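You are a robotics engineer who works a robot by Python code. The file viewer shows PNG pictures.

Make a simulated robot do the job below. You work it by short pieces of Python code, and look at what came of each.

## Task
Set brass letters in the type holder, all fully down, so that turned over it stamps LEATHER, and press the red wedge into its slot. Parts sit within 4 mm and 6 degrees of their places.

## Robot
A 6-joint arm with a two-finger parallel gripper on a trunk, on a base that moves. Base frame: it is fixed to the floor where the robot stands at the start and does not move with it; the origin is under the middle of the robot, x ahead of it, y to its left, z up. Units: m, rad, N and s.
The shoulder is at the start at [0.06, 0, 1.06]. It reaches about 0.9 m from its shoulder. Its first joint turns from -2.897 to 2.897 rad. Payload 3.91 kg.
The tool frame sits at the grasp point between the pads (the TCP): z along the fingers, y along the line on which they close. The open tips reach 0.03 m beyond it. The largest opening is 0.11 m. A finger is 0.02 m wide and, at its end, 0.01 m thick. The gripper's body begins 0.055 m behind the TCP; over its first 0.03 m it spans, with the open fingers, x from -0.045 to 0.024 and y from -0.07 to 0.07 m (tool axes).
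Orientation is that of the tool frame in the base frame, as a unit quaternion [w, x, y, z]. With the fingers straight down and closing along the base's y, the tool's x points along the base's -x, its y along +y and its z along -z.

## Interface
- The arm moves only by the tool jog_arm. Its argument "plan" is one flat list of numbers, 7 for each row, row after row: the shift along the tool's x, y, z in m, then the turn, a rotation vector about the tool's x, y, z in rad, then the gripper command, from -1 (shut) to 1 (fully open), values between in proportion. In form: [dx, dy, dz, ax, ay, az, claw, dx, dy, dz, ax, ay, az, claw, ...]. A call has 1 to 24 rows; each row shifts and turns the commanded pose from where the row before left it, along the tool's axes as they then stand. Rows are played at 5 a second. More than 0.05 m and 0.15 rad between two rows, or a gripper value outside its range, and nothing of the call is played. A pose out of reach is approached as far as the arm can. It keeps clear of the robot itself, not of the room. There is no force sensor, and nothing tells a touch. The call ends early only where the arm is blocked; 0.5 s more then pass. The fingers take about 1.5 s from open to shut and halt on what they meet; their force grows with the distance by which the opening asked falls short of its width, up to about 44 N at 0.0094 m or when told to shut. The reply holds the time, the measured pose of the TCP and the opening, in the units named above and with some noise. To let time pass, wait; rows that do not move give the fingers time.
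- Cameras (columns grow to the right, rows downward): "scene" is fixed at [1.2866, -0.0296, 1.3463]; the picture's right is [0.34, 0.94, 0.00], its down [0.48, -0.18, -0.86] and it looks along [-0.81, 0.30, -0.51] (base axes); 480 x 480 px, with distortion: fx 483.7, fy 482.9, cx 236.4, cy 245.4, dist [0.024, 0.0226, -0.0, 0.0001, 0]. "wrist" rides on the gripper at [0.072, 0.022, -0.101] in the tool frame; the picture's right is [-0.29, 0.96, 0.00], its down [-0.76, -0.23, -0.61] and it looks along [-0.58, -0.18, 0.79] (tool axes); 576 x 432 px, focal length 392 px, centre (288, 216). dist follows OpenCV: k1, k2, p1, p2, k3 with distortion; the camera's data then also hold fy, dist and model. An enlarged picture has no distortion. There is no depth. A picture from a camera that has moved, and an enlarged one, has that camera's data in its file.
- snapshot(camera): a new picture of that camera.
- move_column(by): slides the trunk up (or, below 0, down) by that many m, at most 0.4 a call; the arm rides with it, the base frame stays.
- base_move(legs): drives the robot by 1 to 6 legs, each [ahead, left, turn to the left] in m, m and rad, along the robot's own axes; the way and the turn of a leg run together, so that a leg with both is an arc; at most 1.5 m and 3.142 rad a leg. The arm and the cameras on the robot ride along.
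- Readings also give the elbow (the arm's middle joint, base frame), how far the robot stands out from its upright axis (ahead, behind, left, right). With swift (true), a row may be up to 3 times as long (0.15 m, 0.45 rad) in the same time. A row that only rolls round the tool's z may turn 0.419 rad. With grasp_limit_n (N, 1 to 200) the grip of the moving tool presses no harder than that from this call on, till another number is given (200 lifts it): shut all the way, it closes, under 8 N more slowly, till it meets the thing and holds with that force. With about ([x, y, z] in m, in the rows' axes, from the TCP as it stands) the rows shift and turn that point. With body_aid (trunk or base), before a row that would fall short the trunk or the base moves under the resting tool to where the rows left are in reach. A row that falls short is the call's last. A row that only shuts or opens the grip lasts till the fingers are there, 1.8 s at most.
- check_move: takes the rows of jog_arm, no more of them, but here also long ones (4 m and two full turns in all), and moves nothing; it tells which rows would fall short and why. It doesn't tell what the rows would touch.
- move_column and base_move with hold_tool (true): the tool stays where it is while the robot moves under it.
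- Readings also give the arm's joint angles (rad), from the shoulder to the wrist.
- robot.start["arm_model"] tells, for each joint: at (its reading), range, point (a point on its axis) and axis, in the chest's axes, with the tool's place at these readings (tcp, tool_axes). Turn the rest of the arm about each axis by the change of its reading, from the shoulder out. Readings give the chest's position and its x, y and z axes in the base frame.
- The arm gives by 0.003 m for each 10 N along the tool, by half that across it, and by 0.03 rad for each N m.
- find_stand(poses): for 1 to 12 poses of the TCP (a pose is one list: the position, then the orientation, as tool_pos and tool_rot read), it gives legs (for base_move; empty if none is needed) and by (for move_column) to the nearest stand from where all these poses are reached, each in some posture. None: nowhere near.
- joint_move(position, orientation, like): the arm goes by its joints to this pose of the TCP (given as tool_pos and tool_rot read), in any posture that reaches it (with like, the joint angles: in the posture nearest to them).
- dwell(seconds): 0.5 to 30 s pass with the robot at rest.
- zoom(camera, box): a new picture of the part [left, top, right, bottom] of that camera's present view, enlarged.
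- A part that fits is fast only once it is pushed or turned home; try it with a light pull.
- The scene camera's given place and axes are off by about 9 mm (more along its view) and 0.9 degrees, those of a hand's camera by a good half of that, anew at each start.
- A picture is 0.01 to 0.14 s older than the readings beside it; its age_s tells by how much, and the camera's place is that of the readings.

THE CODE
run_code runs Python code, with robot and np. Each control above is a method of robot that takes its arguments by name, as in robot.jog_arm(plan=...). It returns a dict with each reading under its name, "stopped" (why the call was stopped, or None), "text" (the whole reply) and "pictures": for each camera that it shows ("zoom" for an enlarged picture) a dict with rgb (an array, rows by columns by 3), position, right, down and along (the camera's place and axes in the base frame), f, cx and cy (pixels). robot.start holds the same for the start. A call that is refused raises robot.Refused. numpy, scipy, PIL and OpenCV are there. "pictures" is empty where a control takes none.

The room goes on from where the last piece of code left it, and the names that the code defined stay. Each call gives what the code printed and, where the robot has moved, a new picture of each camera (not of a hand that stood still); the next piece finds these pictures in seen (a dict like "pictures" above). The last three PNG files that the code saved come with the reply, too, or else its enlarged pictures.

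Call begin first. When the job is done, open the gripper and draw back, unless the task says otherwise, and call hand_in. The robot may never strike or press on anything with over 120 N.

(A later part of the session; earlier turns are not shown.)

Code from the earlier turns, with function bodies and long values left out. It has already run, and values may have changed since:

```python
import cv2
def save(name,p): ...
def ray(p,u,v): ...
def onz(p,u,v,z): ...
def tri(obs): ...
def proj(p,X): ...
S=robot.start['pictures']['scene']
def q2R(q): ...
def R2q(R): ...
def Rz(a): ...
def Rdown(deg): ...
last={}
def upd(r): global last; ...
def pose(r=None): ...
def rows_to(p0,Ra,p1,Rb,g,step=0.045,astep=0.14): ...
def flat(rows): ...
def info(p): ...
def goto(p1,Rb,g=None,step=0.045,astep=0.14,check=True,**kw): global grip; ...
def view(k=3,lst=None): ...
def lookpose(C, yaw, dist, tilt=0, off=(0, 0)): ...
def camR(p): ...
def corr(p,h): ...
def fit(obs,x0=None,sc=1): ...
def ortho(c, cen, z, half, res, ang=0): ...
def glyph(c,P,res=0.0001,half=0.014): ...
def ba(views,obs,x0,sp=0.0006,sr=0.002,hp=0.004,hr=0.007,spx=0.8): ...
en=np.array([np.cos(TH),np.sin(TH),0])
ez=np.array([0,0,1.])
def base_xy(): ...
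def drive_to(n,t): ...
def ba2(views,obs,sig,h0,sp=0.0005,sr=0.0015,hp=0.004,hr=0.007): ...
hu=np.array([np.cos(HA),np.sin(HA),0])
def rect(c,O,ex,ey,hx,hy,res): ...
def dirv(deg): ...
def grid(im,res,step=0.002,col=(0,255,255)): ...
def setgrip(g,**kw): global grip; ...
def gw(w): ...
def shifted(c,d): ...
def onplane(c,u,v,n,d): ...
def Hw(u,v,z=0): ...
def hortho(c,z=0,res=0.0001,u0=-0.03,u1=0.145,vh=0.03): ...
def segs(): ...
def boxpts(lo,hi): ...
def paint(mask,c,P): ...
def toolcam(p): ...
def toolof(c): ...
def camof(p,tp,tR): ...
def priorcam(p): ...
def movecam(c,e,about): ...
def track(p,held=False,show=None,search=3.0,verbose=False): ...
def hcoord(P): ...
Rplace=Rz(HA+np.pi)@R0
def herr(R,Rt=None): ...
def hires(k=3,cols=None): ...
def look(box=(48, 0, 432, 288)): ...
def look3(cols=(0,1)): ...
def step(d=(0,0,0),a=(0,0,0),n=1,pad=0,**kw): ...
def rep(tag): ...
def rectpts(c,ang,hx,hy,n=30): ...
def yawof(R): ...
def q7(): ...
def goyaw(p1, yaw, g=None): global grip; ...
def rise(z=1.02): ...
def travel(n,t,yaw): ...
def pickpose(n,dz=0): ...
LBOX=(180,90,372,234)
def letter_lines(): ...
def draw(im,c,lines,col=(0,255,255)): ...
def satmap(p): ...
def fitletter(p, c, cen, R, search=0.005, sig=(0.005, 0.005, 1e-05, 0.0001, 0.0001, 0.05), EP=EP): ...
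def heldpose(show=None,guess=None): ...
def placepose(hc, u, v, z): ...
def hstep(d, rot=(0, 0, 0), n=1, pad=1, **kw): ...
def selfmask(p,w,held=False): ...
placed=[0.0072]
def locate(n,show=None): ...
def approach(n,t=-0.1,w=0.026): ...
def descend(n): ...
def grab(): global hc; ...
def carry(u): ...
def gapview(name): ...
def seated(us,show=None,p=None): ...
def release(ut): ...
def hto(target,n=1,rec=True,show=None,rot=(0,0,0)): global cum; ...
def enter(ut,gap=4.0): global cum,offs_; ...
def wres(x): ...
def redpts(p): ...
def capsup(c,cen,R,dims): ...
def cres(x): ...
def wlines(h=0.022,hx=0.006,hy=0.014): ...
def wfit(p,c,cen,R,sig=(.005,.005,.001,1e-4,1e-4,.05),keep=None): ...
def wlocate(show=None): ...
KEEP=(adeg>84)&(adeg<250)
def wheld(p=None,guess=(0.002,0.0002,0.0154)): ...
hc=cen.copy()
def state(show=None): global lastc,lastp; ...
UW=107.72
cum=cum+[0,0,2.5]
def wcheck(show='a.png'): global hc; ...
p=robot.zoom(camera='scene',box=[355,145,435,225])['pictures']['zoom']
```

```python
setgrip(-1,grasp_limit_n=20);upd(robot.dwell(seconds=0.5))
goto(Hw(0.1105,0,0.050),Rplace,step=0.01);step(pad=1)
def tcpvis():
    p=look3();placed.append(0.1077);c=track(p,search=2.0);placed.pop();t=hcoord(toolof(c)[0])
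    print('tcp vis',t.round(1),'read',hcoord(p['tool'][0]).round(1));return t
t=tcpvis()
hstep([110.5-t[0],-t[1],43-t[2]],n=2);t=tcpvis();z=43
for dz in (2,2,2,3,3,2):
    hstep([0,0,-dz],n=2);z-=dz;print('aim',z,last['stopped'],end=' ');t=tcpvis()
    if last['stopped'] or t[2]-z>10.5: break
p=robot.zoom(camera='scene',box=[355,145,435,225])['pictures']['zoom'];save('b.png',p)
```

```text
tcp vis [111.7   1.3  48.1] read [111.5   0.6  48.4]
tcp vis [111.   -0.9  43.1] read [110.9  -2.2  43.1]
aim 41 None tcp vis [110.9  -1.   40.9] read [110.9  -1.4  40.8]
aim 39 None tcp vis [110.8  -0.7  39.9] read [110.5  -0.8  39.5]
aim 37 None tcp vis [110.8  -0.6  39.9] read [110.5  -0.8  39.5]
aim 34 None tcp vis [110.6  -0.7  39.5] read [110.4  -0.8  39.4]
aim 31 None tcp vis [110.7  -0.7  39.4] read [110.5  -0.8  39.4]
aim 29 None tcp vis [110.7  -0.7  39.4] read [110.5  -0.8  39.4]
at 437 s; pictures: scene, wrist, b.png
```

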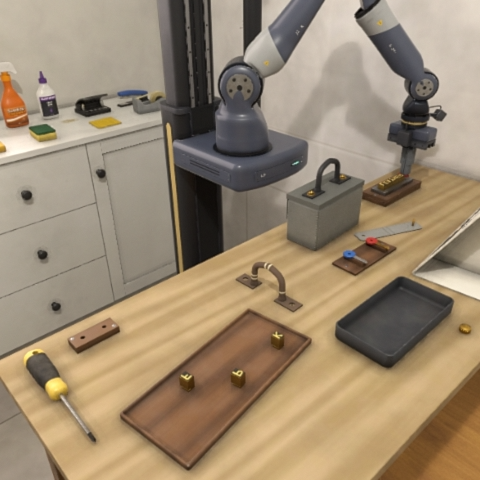

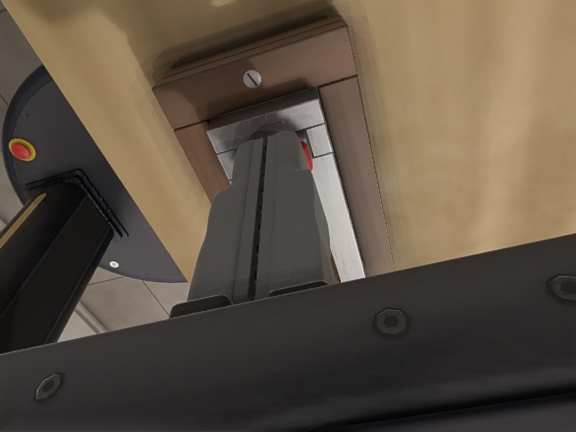

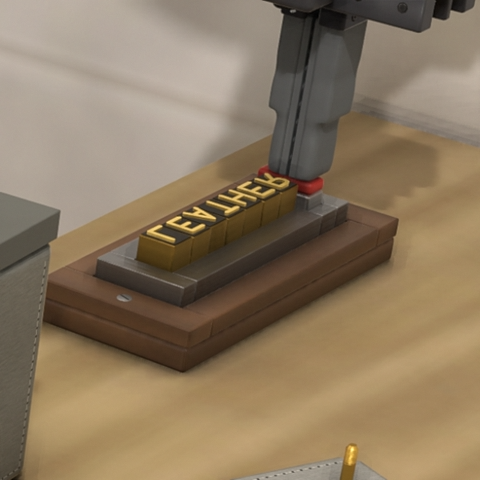

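```python
upd(robot.dwell(seconds=1.0))
hstep([0,0,12],n=4);hstep([0,0,14],n=2)
setgrip(gw(0.040));upd(robot.dwell(seconds=0.5))
goto(Hw(0.1057,0,0.046),Rplace,step=0.01);step(pad=1)
def wrel():
    p=look(LBOX);cen,R,md=wfit(p,toolcam(p),np.array([0.002,0.0002,hcoord(pose()[0])[2]/1000-0.013]),np.eye(3),sig=(.004,.003,.002,.002,.003,.01),keep=KEEP if last['opening']<0.032 else None)
    print('wedge in tool',(cen*1000).round(1),round(md,2),'read',hcoord(pose()[0]).round(1),last['opening']);return cen,p
cen,p=wrel()
step((cen[0]-0.002,cen[1]-0.0002,cen[2]-0.0165),n=4,pad=1);cen,p=wrel()
step((0,cen[1]-0.0002,0),pad=1);cen,p=wrel()
setgrip(-1,grasp_limit_n=2.5);upd(robot.dwell(seconds=2.0));cen,p0_=wrel();print(last['opening'])
s0=robot.zoom(camera='scene',box=[355,145,435,225])['pictures']['zoom']['rgb']
save('a.png',np.hstack([p0_['rgb'],s0[:432]]))
```

```text
wedge in tool [ 0.8 -0.9 34.1] 0.25 read [106.9  -0.9  46.7] 0.0402
wedge in tool [ 2.1  1.2 16.8] 0.36 read [105.2   1.2  28.3] 0.0402
wedge in tool [ 2.1  0.1 17.4] 0.36 read [105.6   0.4  29.7] 0.0402
wedge in tool [ 2.7  0.2 15.6] 0.26 read [105.3  -0.1  28.3] 0.0275
0.0275
at 449 s; pictures: scene, wrist, a.png
```

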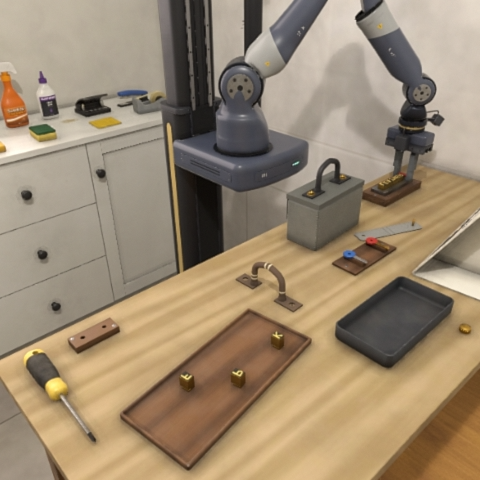

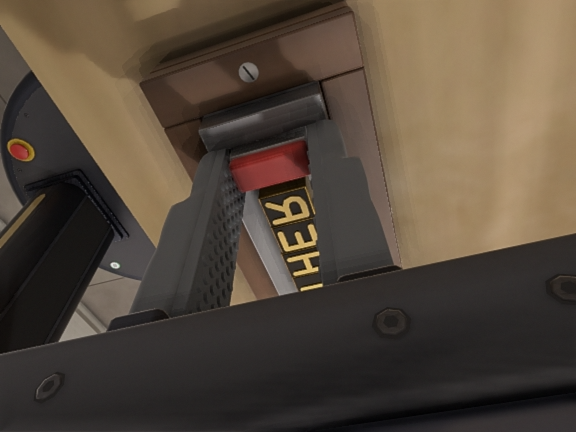

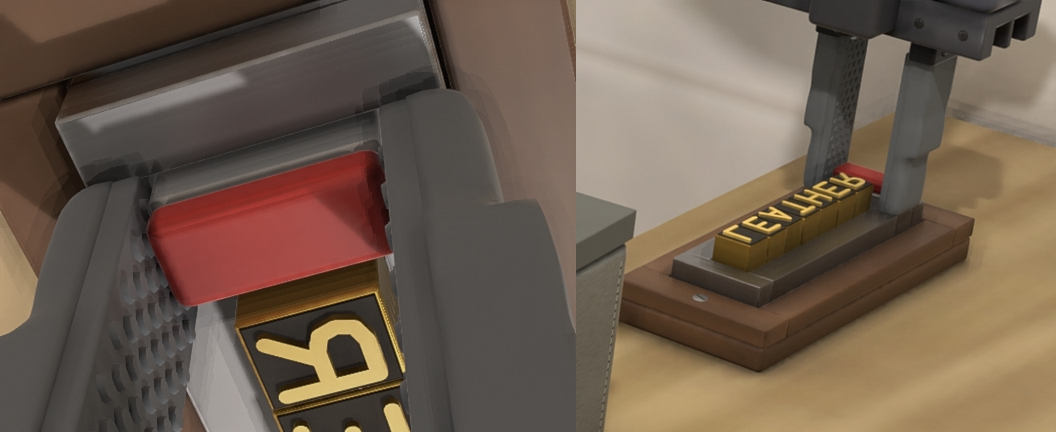

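```python
step((0,0,-0.002),n=2,pad=1);cen,p1_=wrel()
step((0,0,-0.002),n=2,pad=1);cen,p2_=wrel()
s2=robot.zoom(camera='scene',box=[355,145,435,225])['pictures']['zoom']['rgb']
save('a.png',np.vstack([np.hstack([p0_['rgb'],s0[:432]]),np.hstack([p2_['rgb'],s2[:432]])]))
```

```text
wedge in tool [ 2.5  0.1 16.2] 0.23 read [105.3  -0.   28.8] 0.0278
wedge in tool [ 2.5  0.2 18.8] 0.39 read [105.1  -0.2  31.7] 0.0278
at 450 s; pictures: scene, wrist, a.png
```

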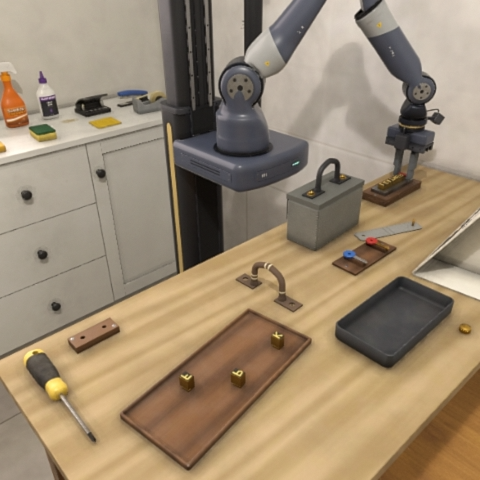

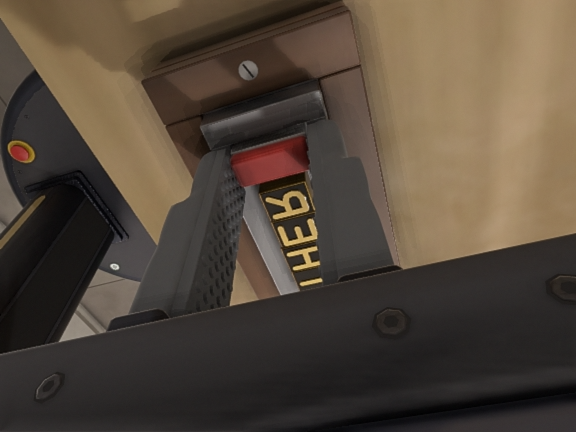

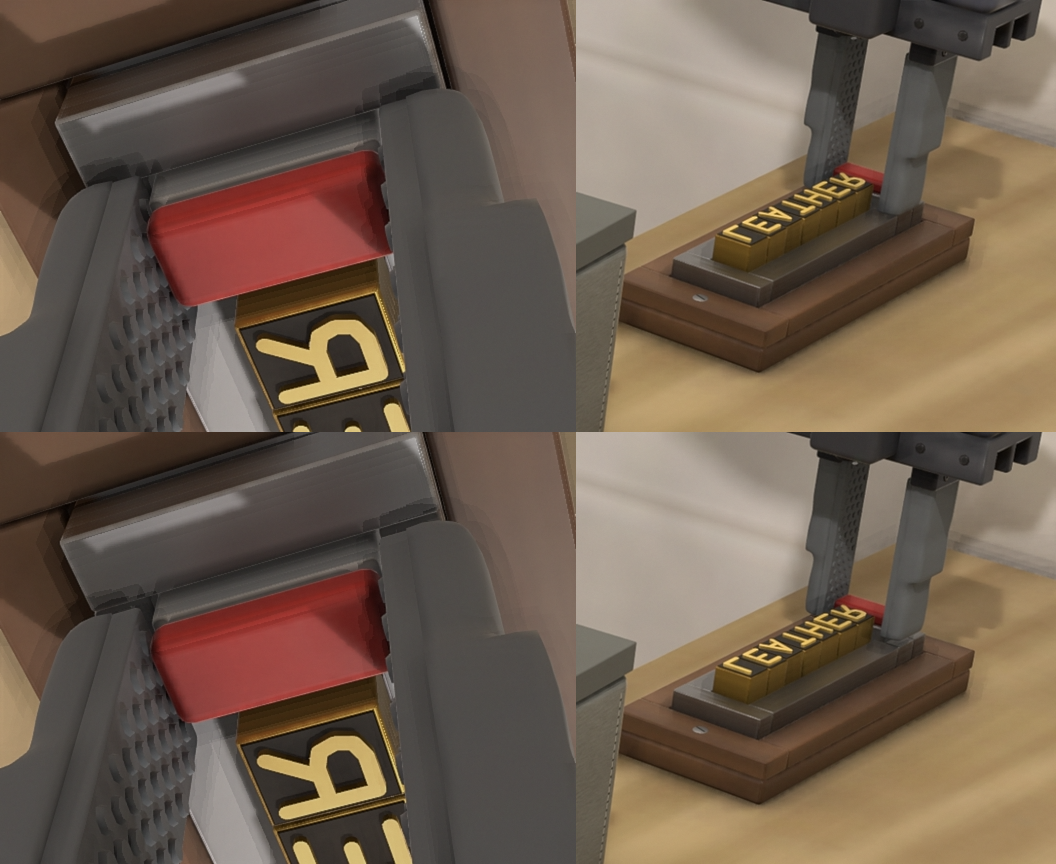

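```python
setgrip(gw(0.045));upd(robot.dwell(seconds=0.7))
hstep([0,0,10],n=2);hstep([0,0,45],n=2)
setgrip(1.0,grasp_limit_n=200)
pp,R=lookpose(Hw(0.057,0,0.006),30,.21,-8,off=(0,-0.15));print(hcoord(pp))
goyaw(Hw(0.06,0.02,0.14),30);goto(pp,R);step(pad=2)
p=look3(cols=(0,1,2));placed.append(0.1077);c=track(p,search=2.5,verbose=True);placed.pop()
side=grid(rect(c,Hw(0.057,0.009,0.008),hu,ez,0.07,0.016,0.0001),0.0001,0.001)
top=hortho(c,z=0.013,res=0.0001,u0=-0.013,u1=0.127,vh=0.018)
save('a.png',np.vstack([side,top[::-1]]));save('b.png',p['rgb'][:864,200:1500])
```

```text
[59.82844617 37.23203018 84.41191289]
track n 28 26 med 0.031 corr [ 0.51  0.32 -0.29  0.25  0.27  1.39]
at 459 s; pictures: scene, wrist, a.png, b.png
```

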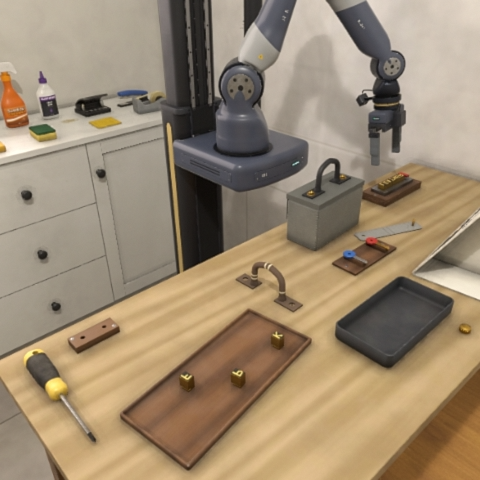

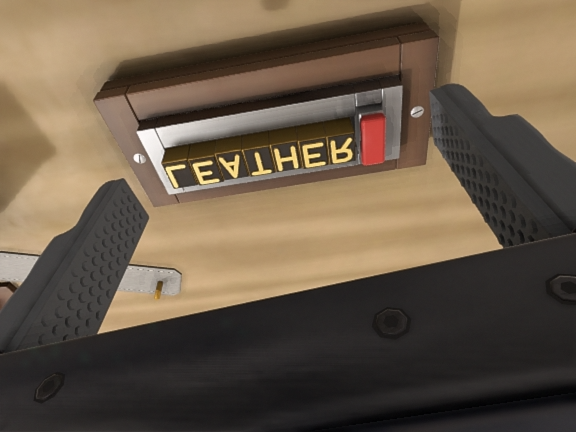

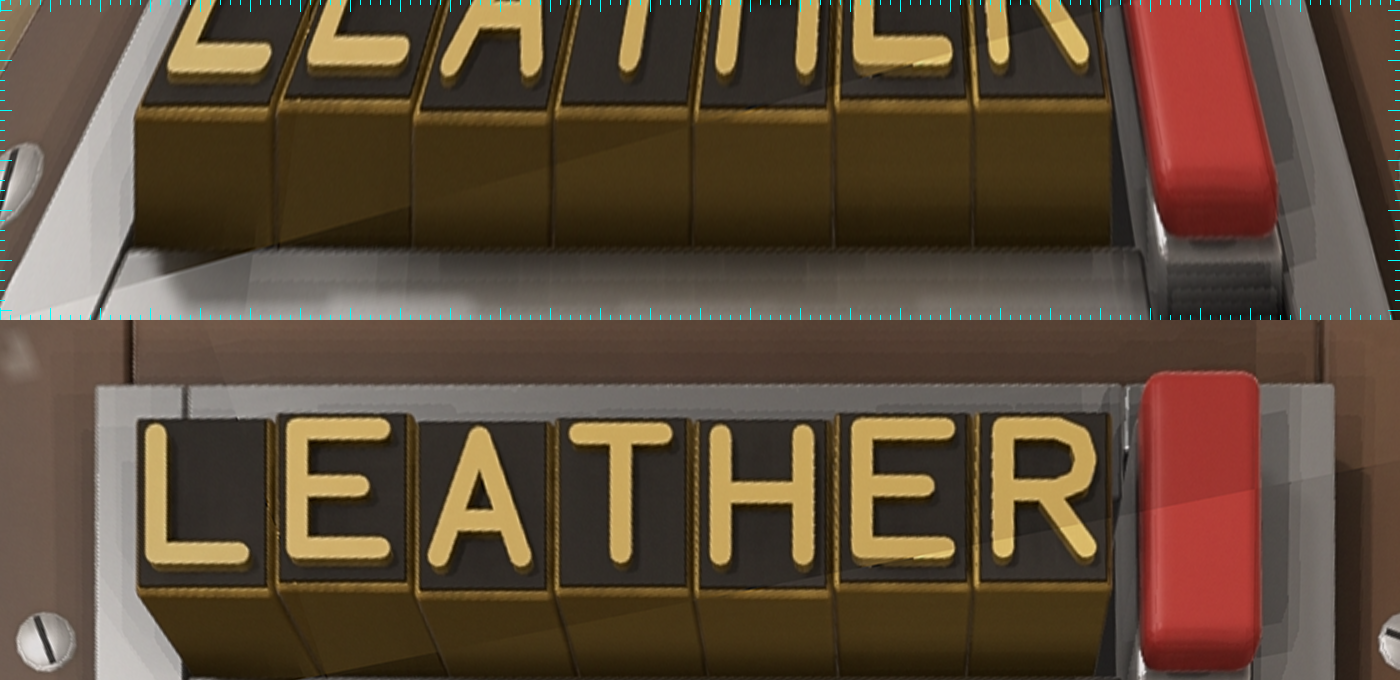

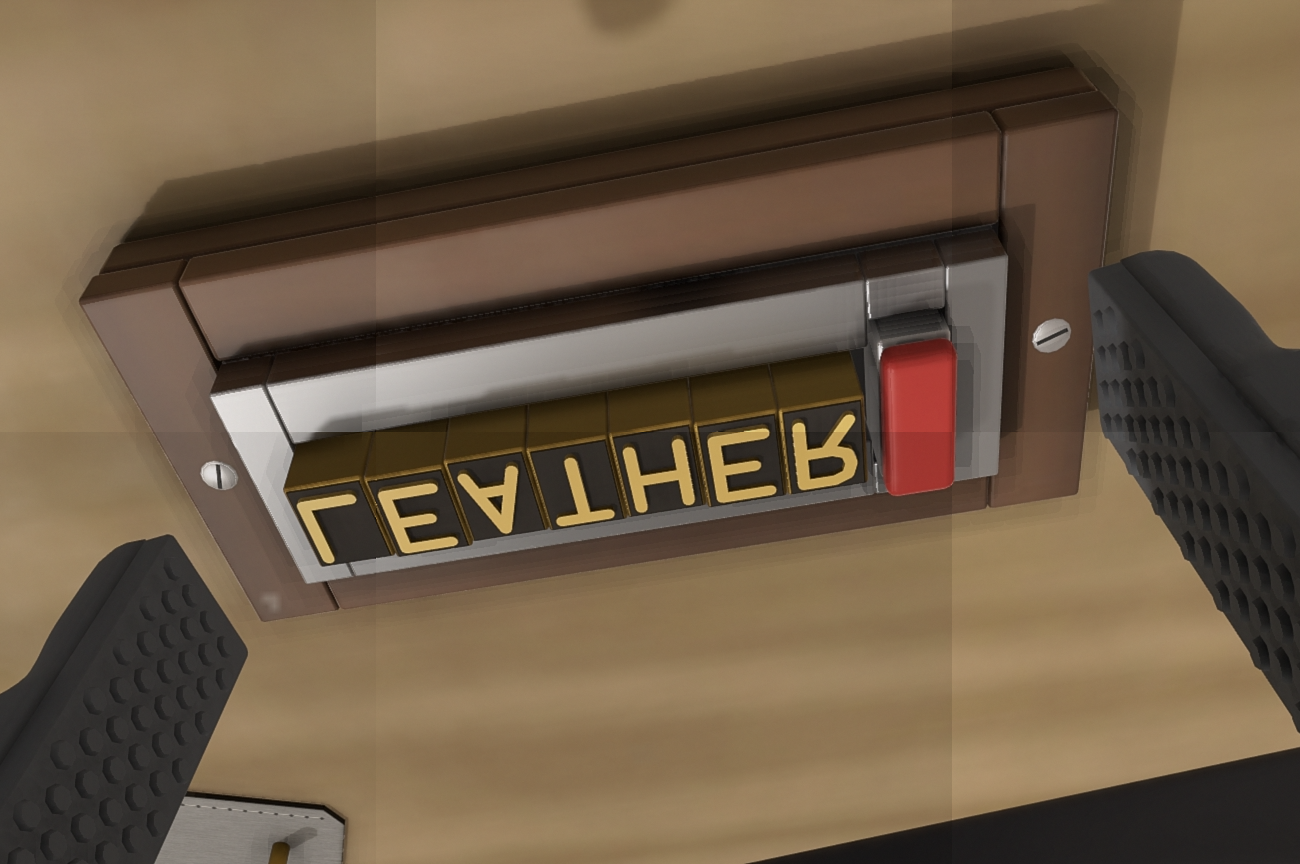

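```python
rise(1.05);b,h=base_xy();goyaw(b+0.42*en+1.10*ez,23,g=1.0);upd(robot.dwell(seconds=2))
print(last['tool_pos'],last['opening'])
now=robot.snapshot(camera='scene')['pictures']['scene']['rgb']
d=np.abs(cv2.GaussianBlur(now.astype(float),(0,0),1)-cv2.GaussianBlur(S['rgb'].astype(float),(0,0),1)).max(2)
save('a.png',np.hstack([S['rgb'],now,np.repeat(np.clip(d*4,0,255).astype(np.uint8)[...,None],3,2)]))
save('b.png',robot.zoom(camera='scene',box=[355,145,435,225])['pictures']['zoom'])
```

```text
[0.4078, 0.5492, 1.0993] 0.1103
at 465 s; pictures: scene, wrist, a.png, b.png
```

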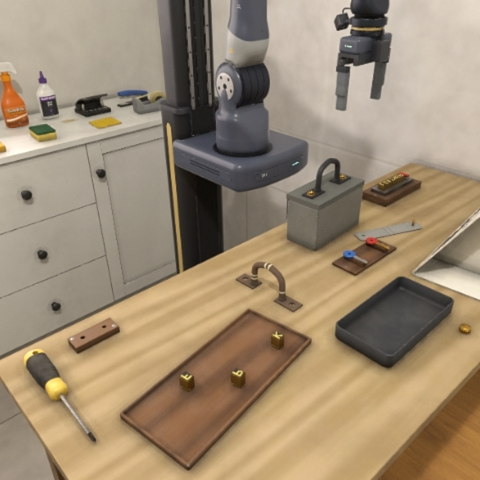

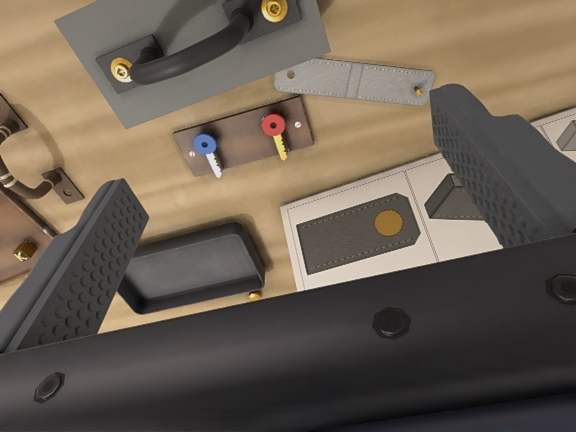

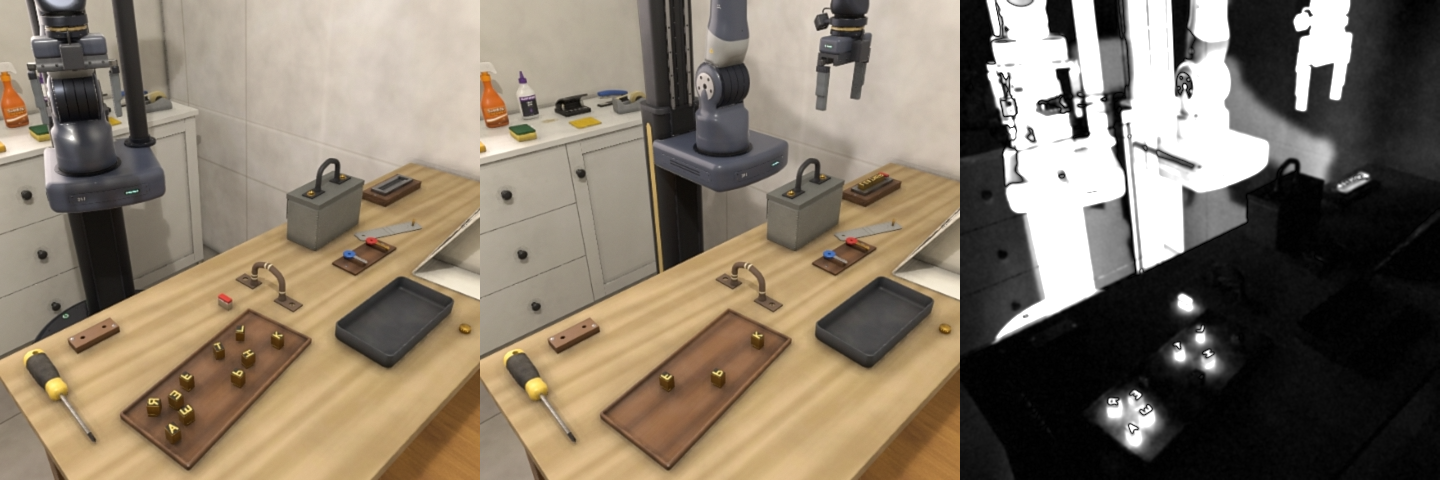

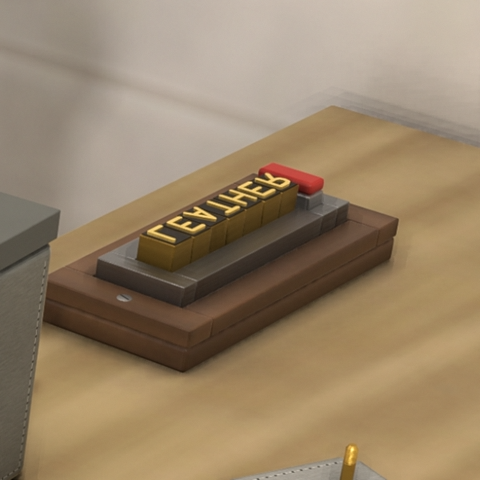

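Request:
hand_in()

```text
Handed in.
```

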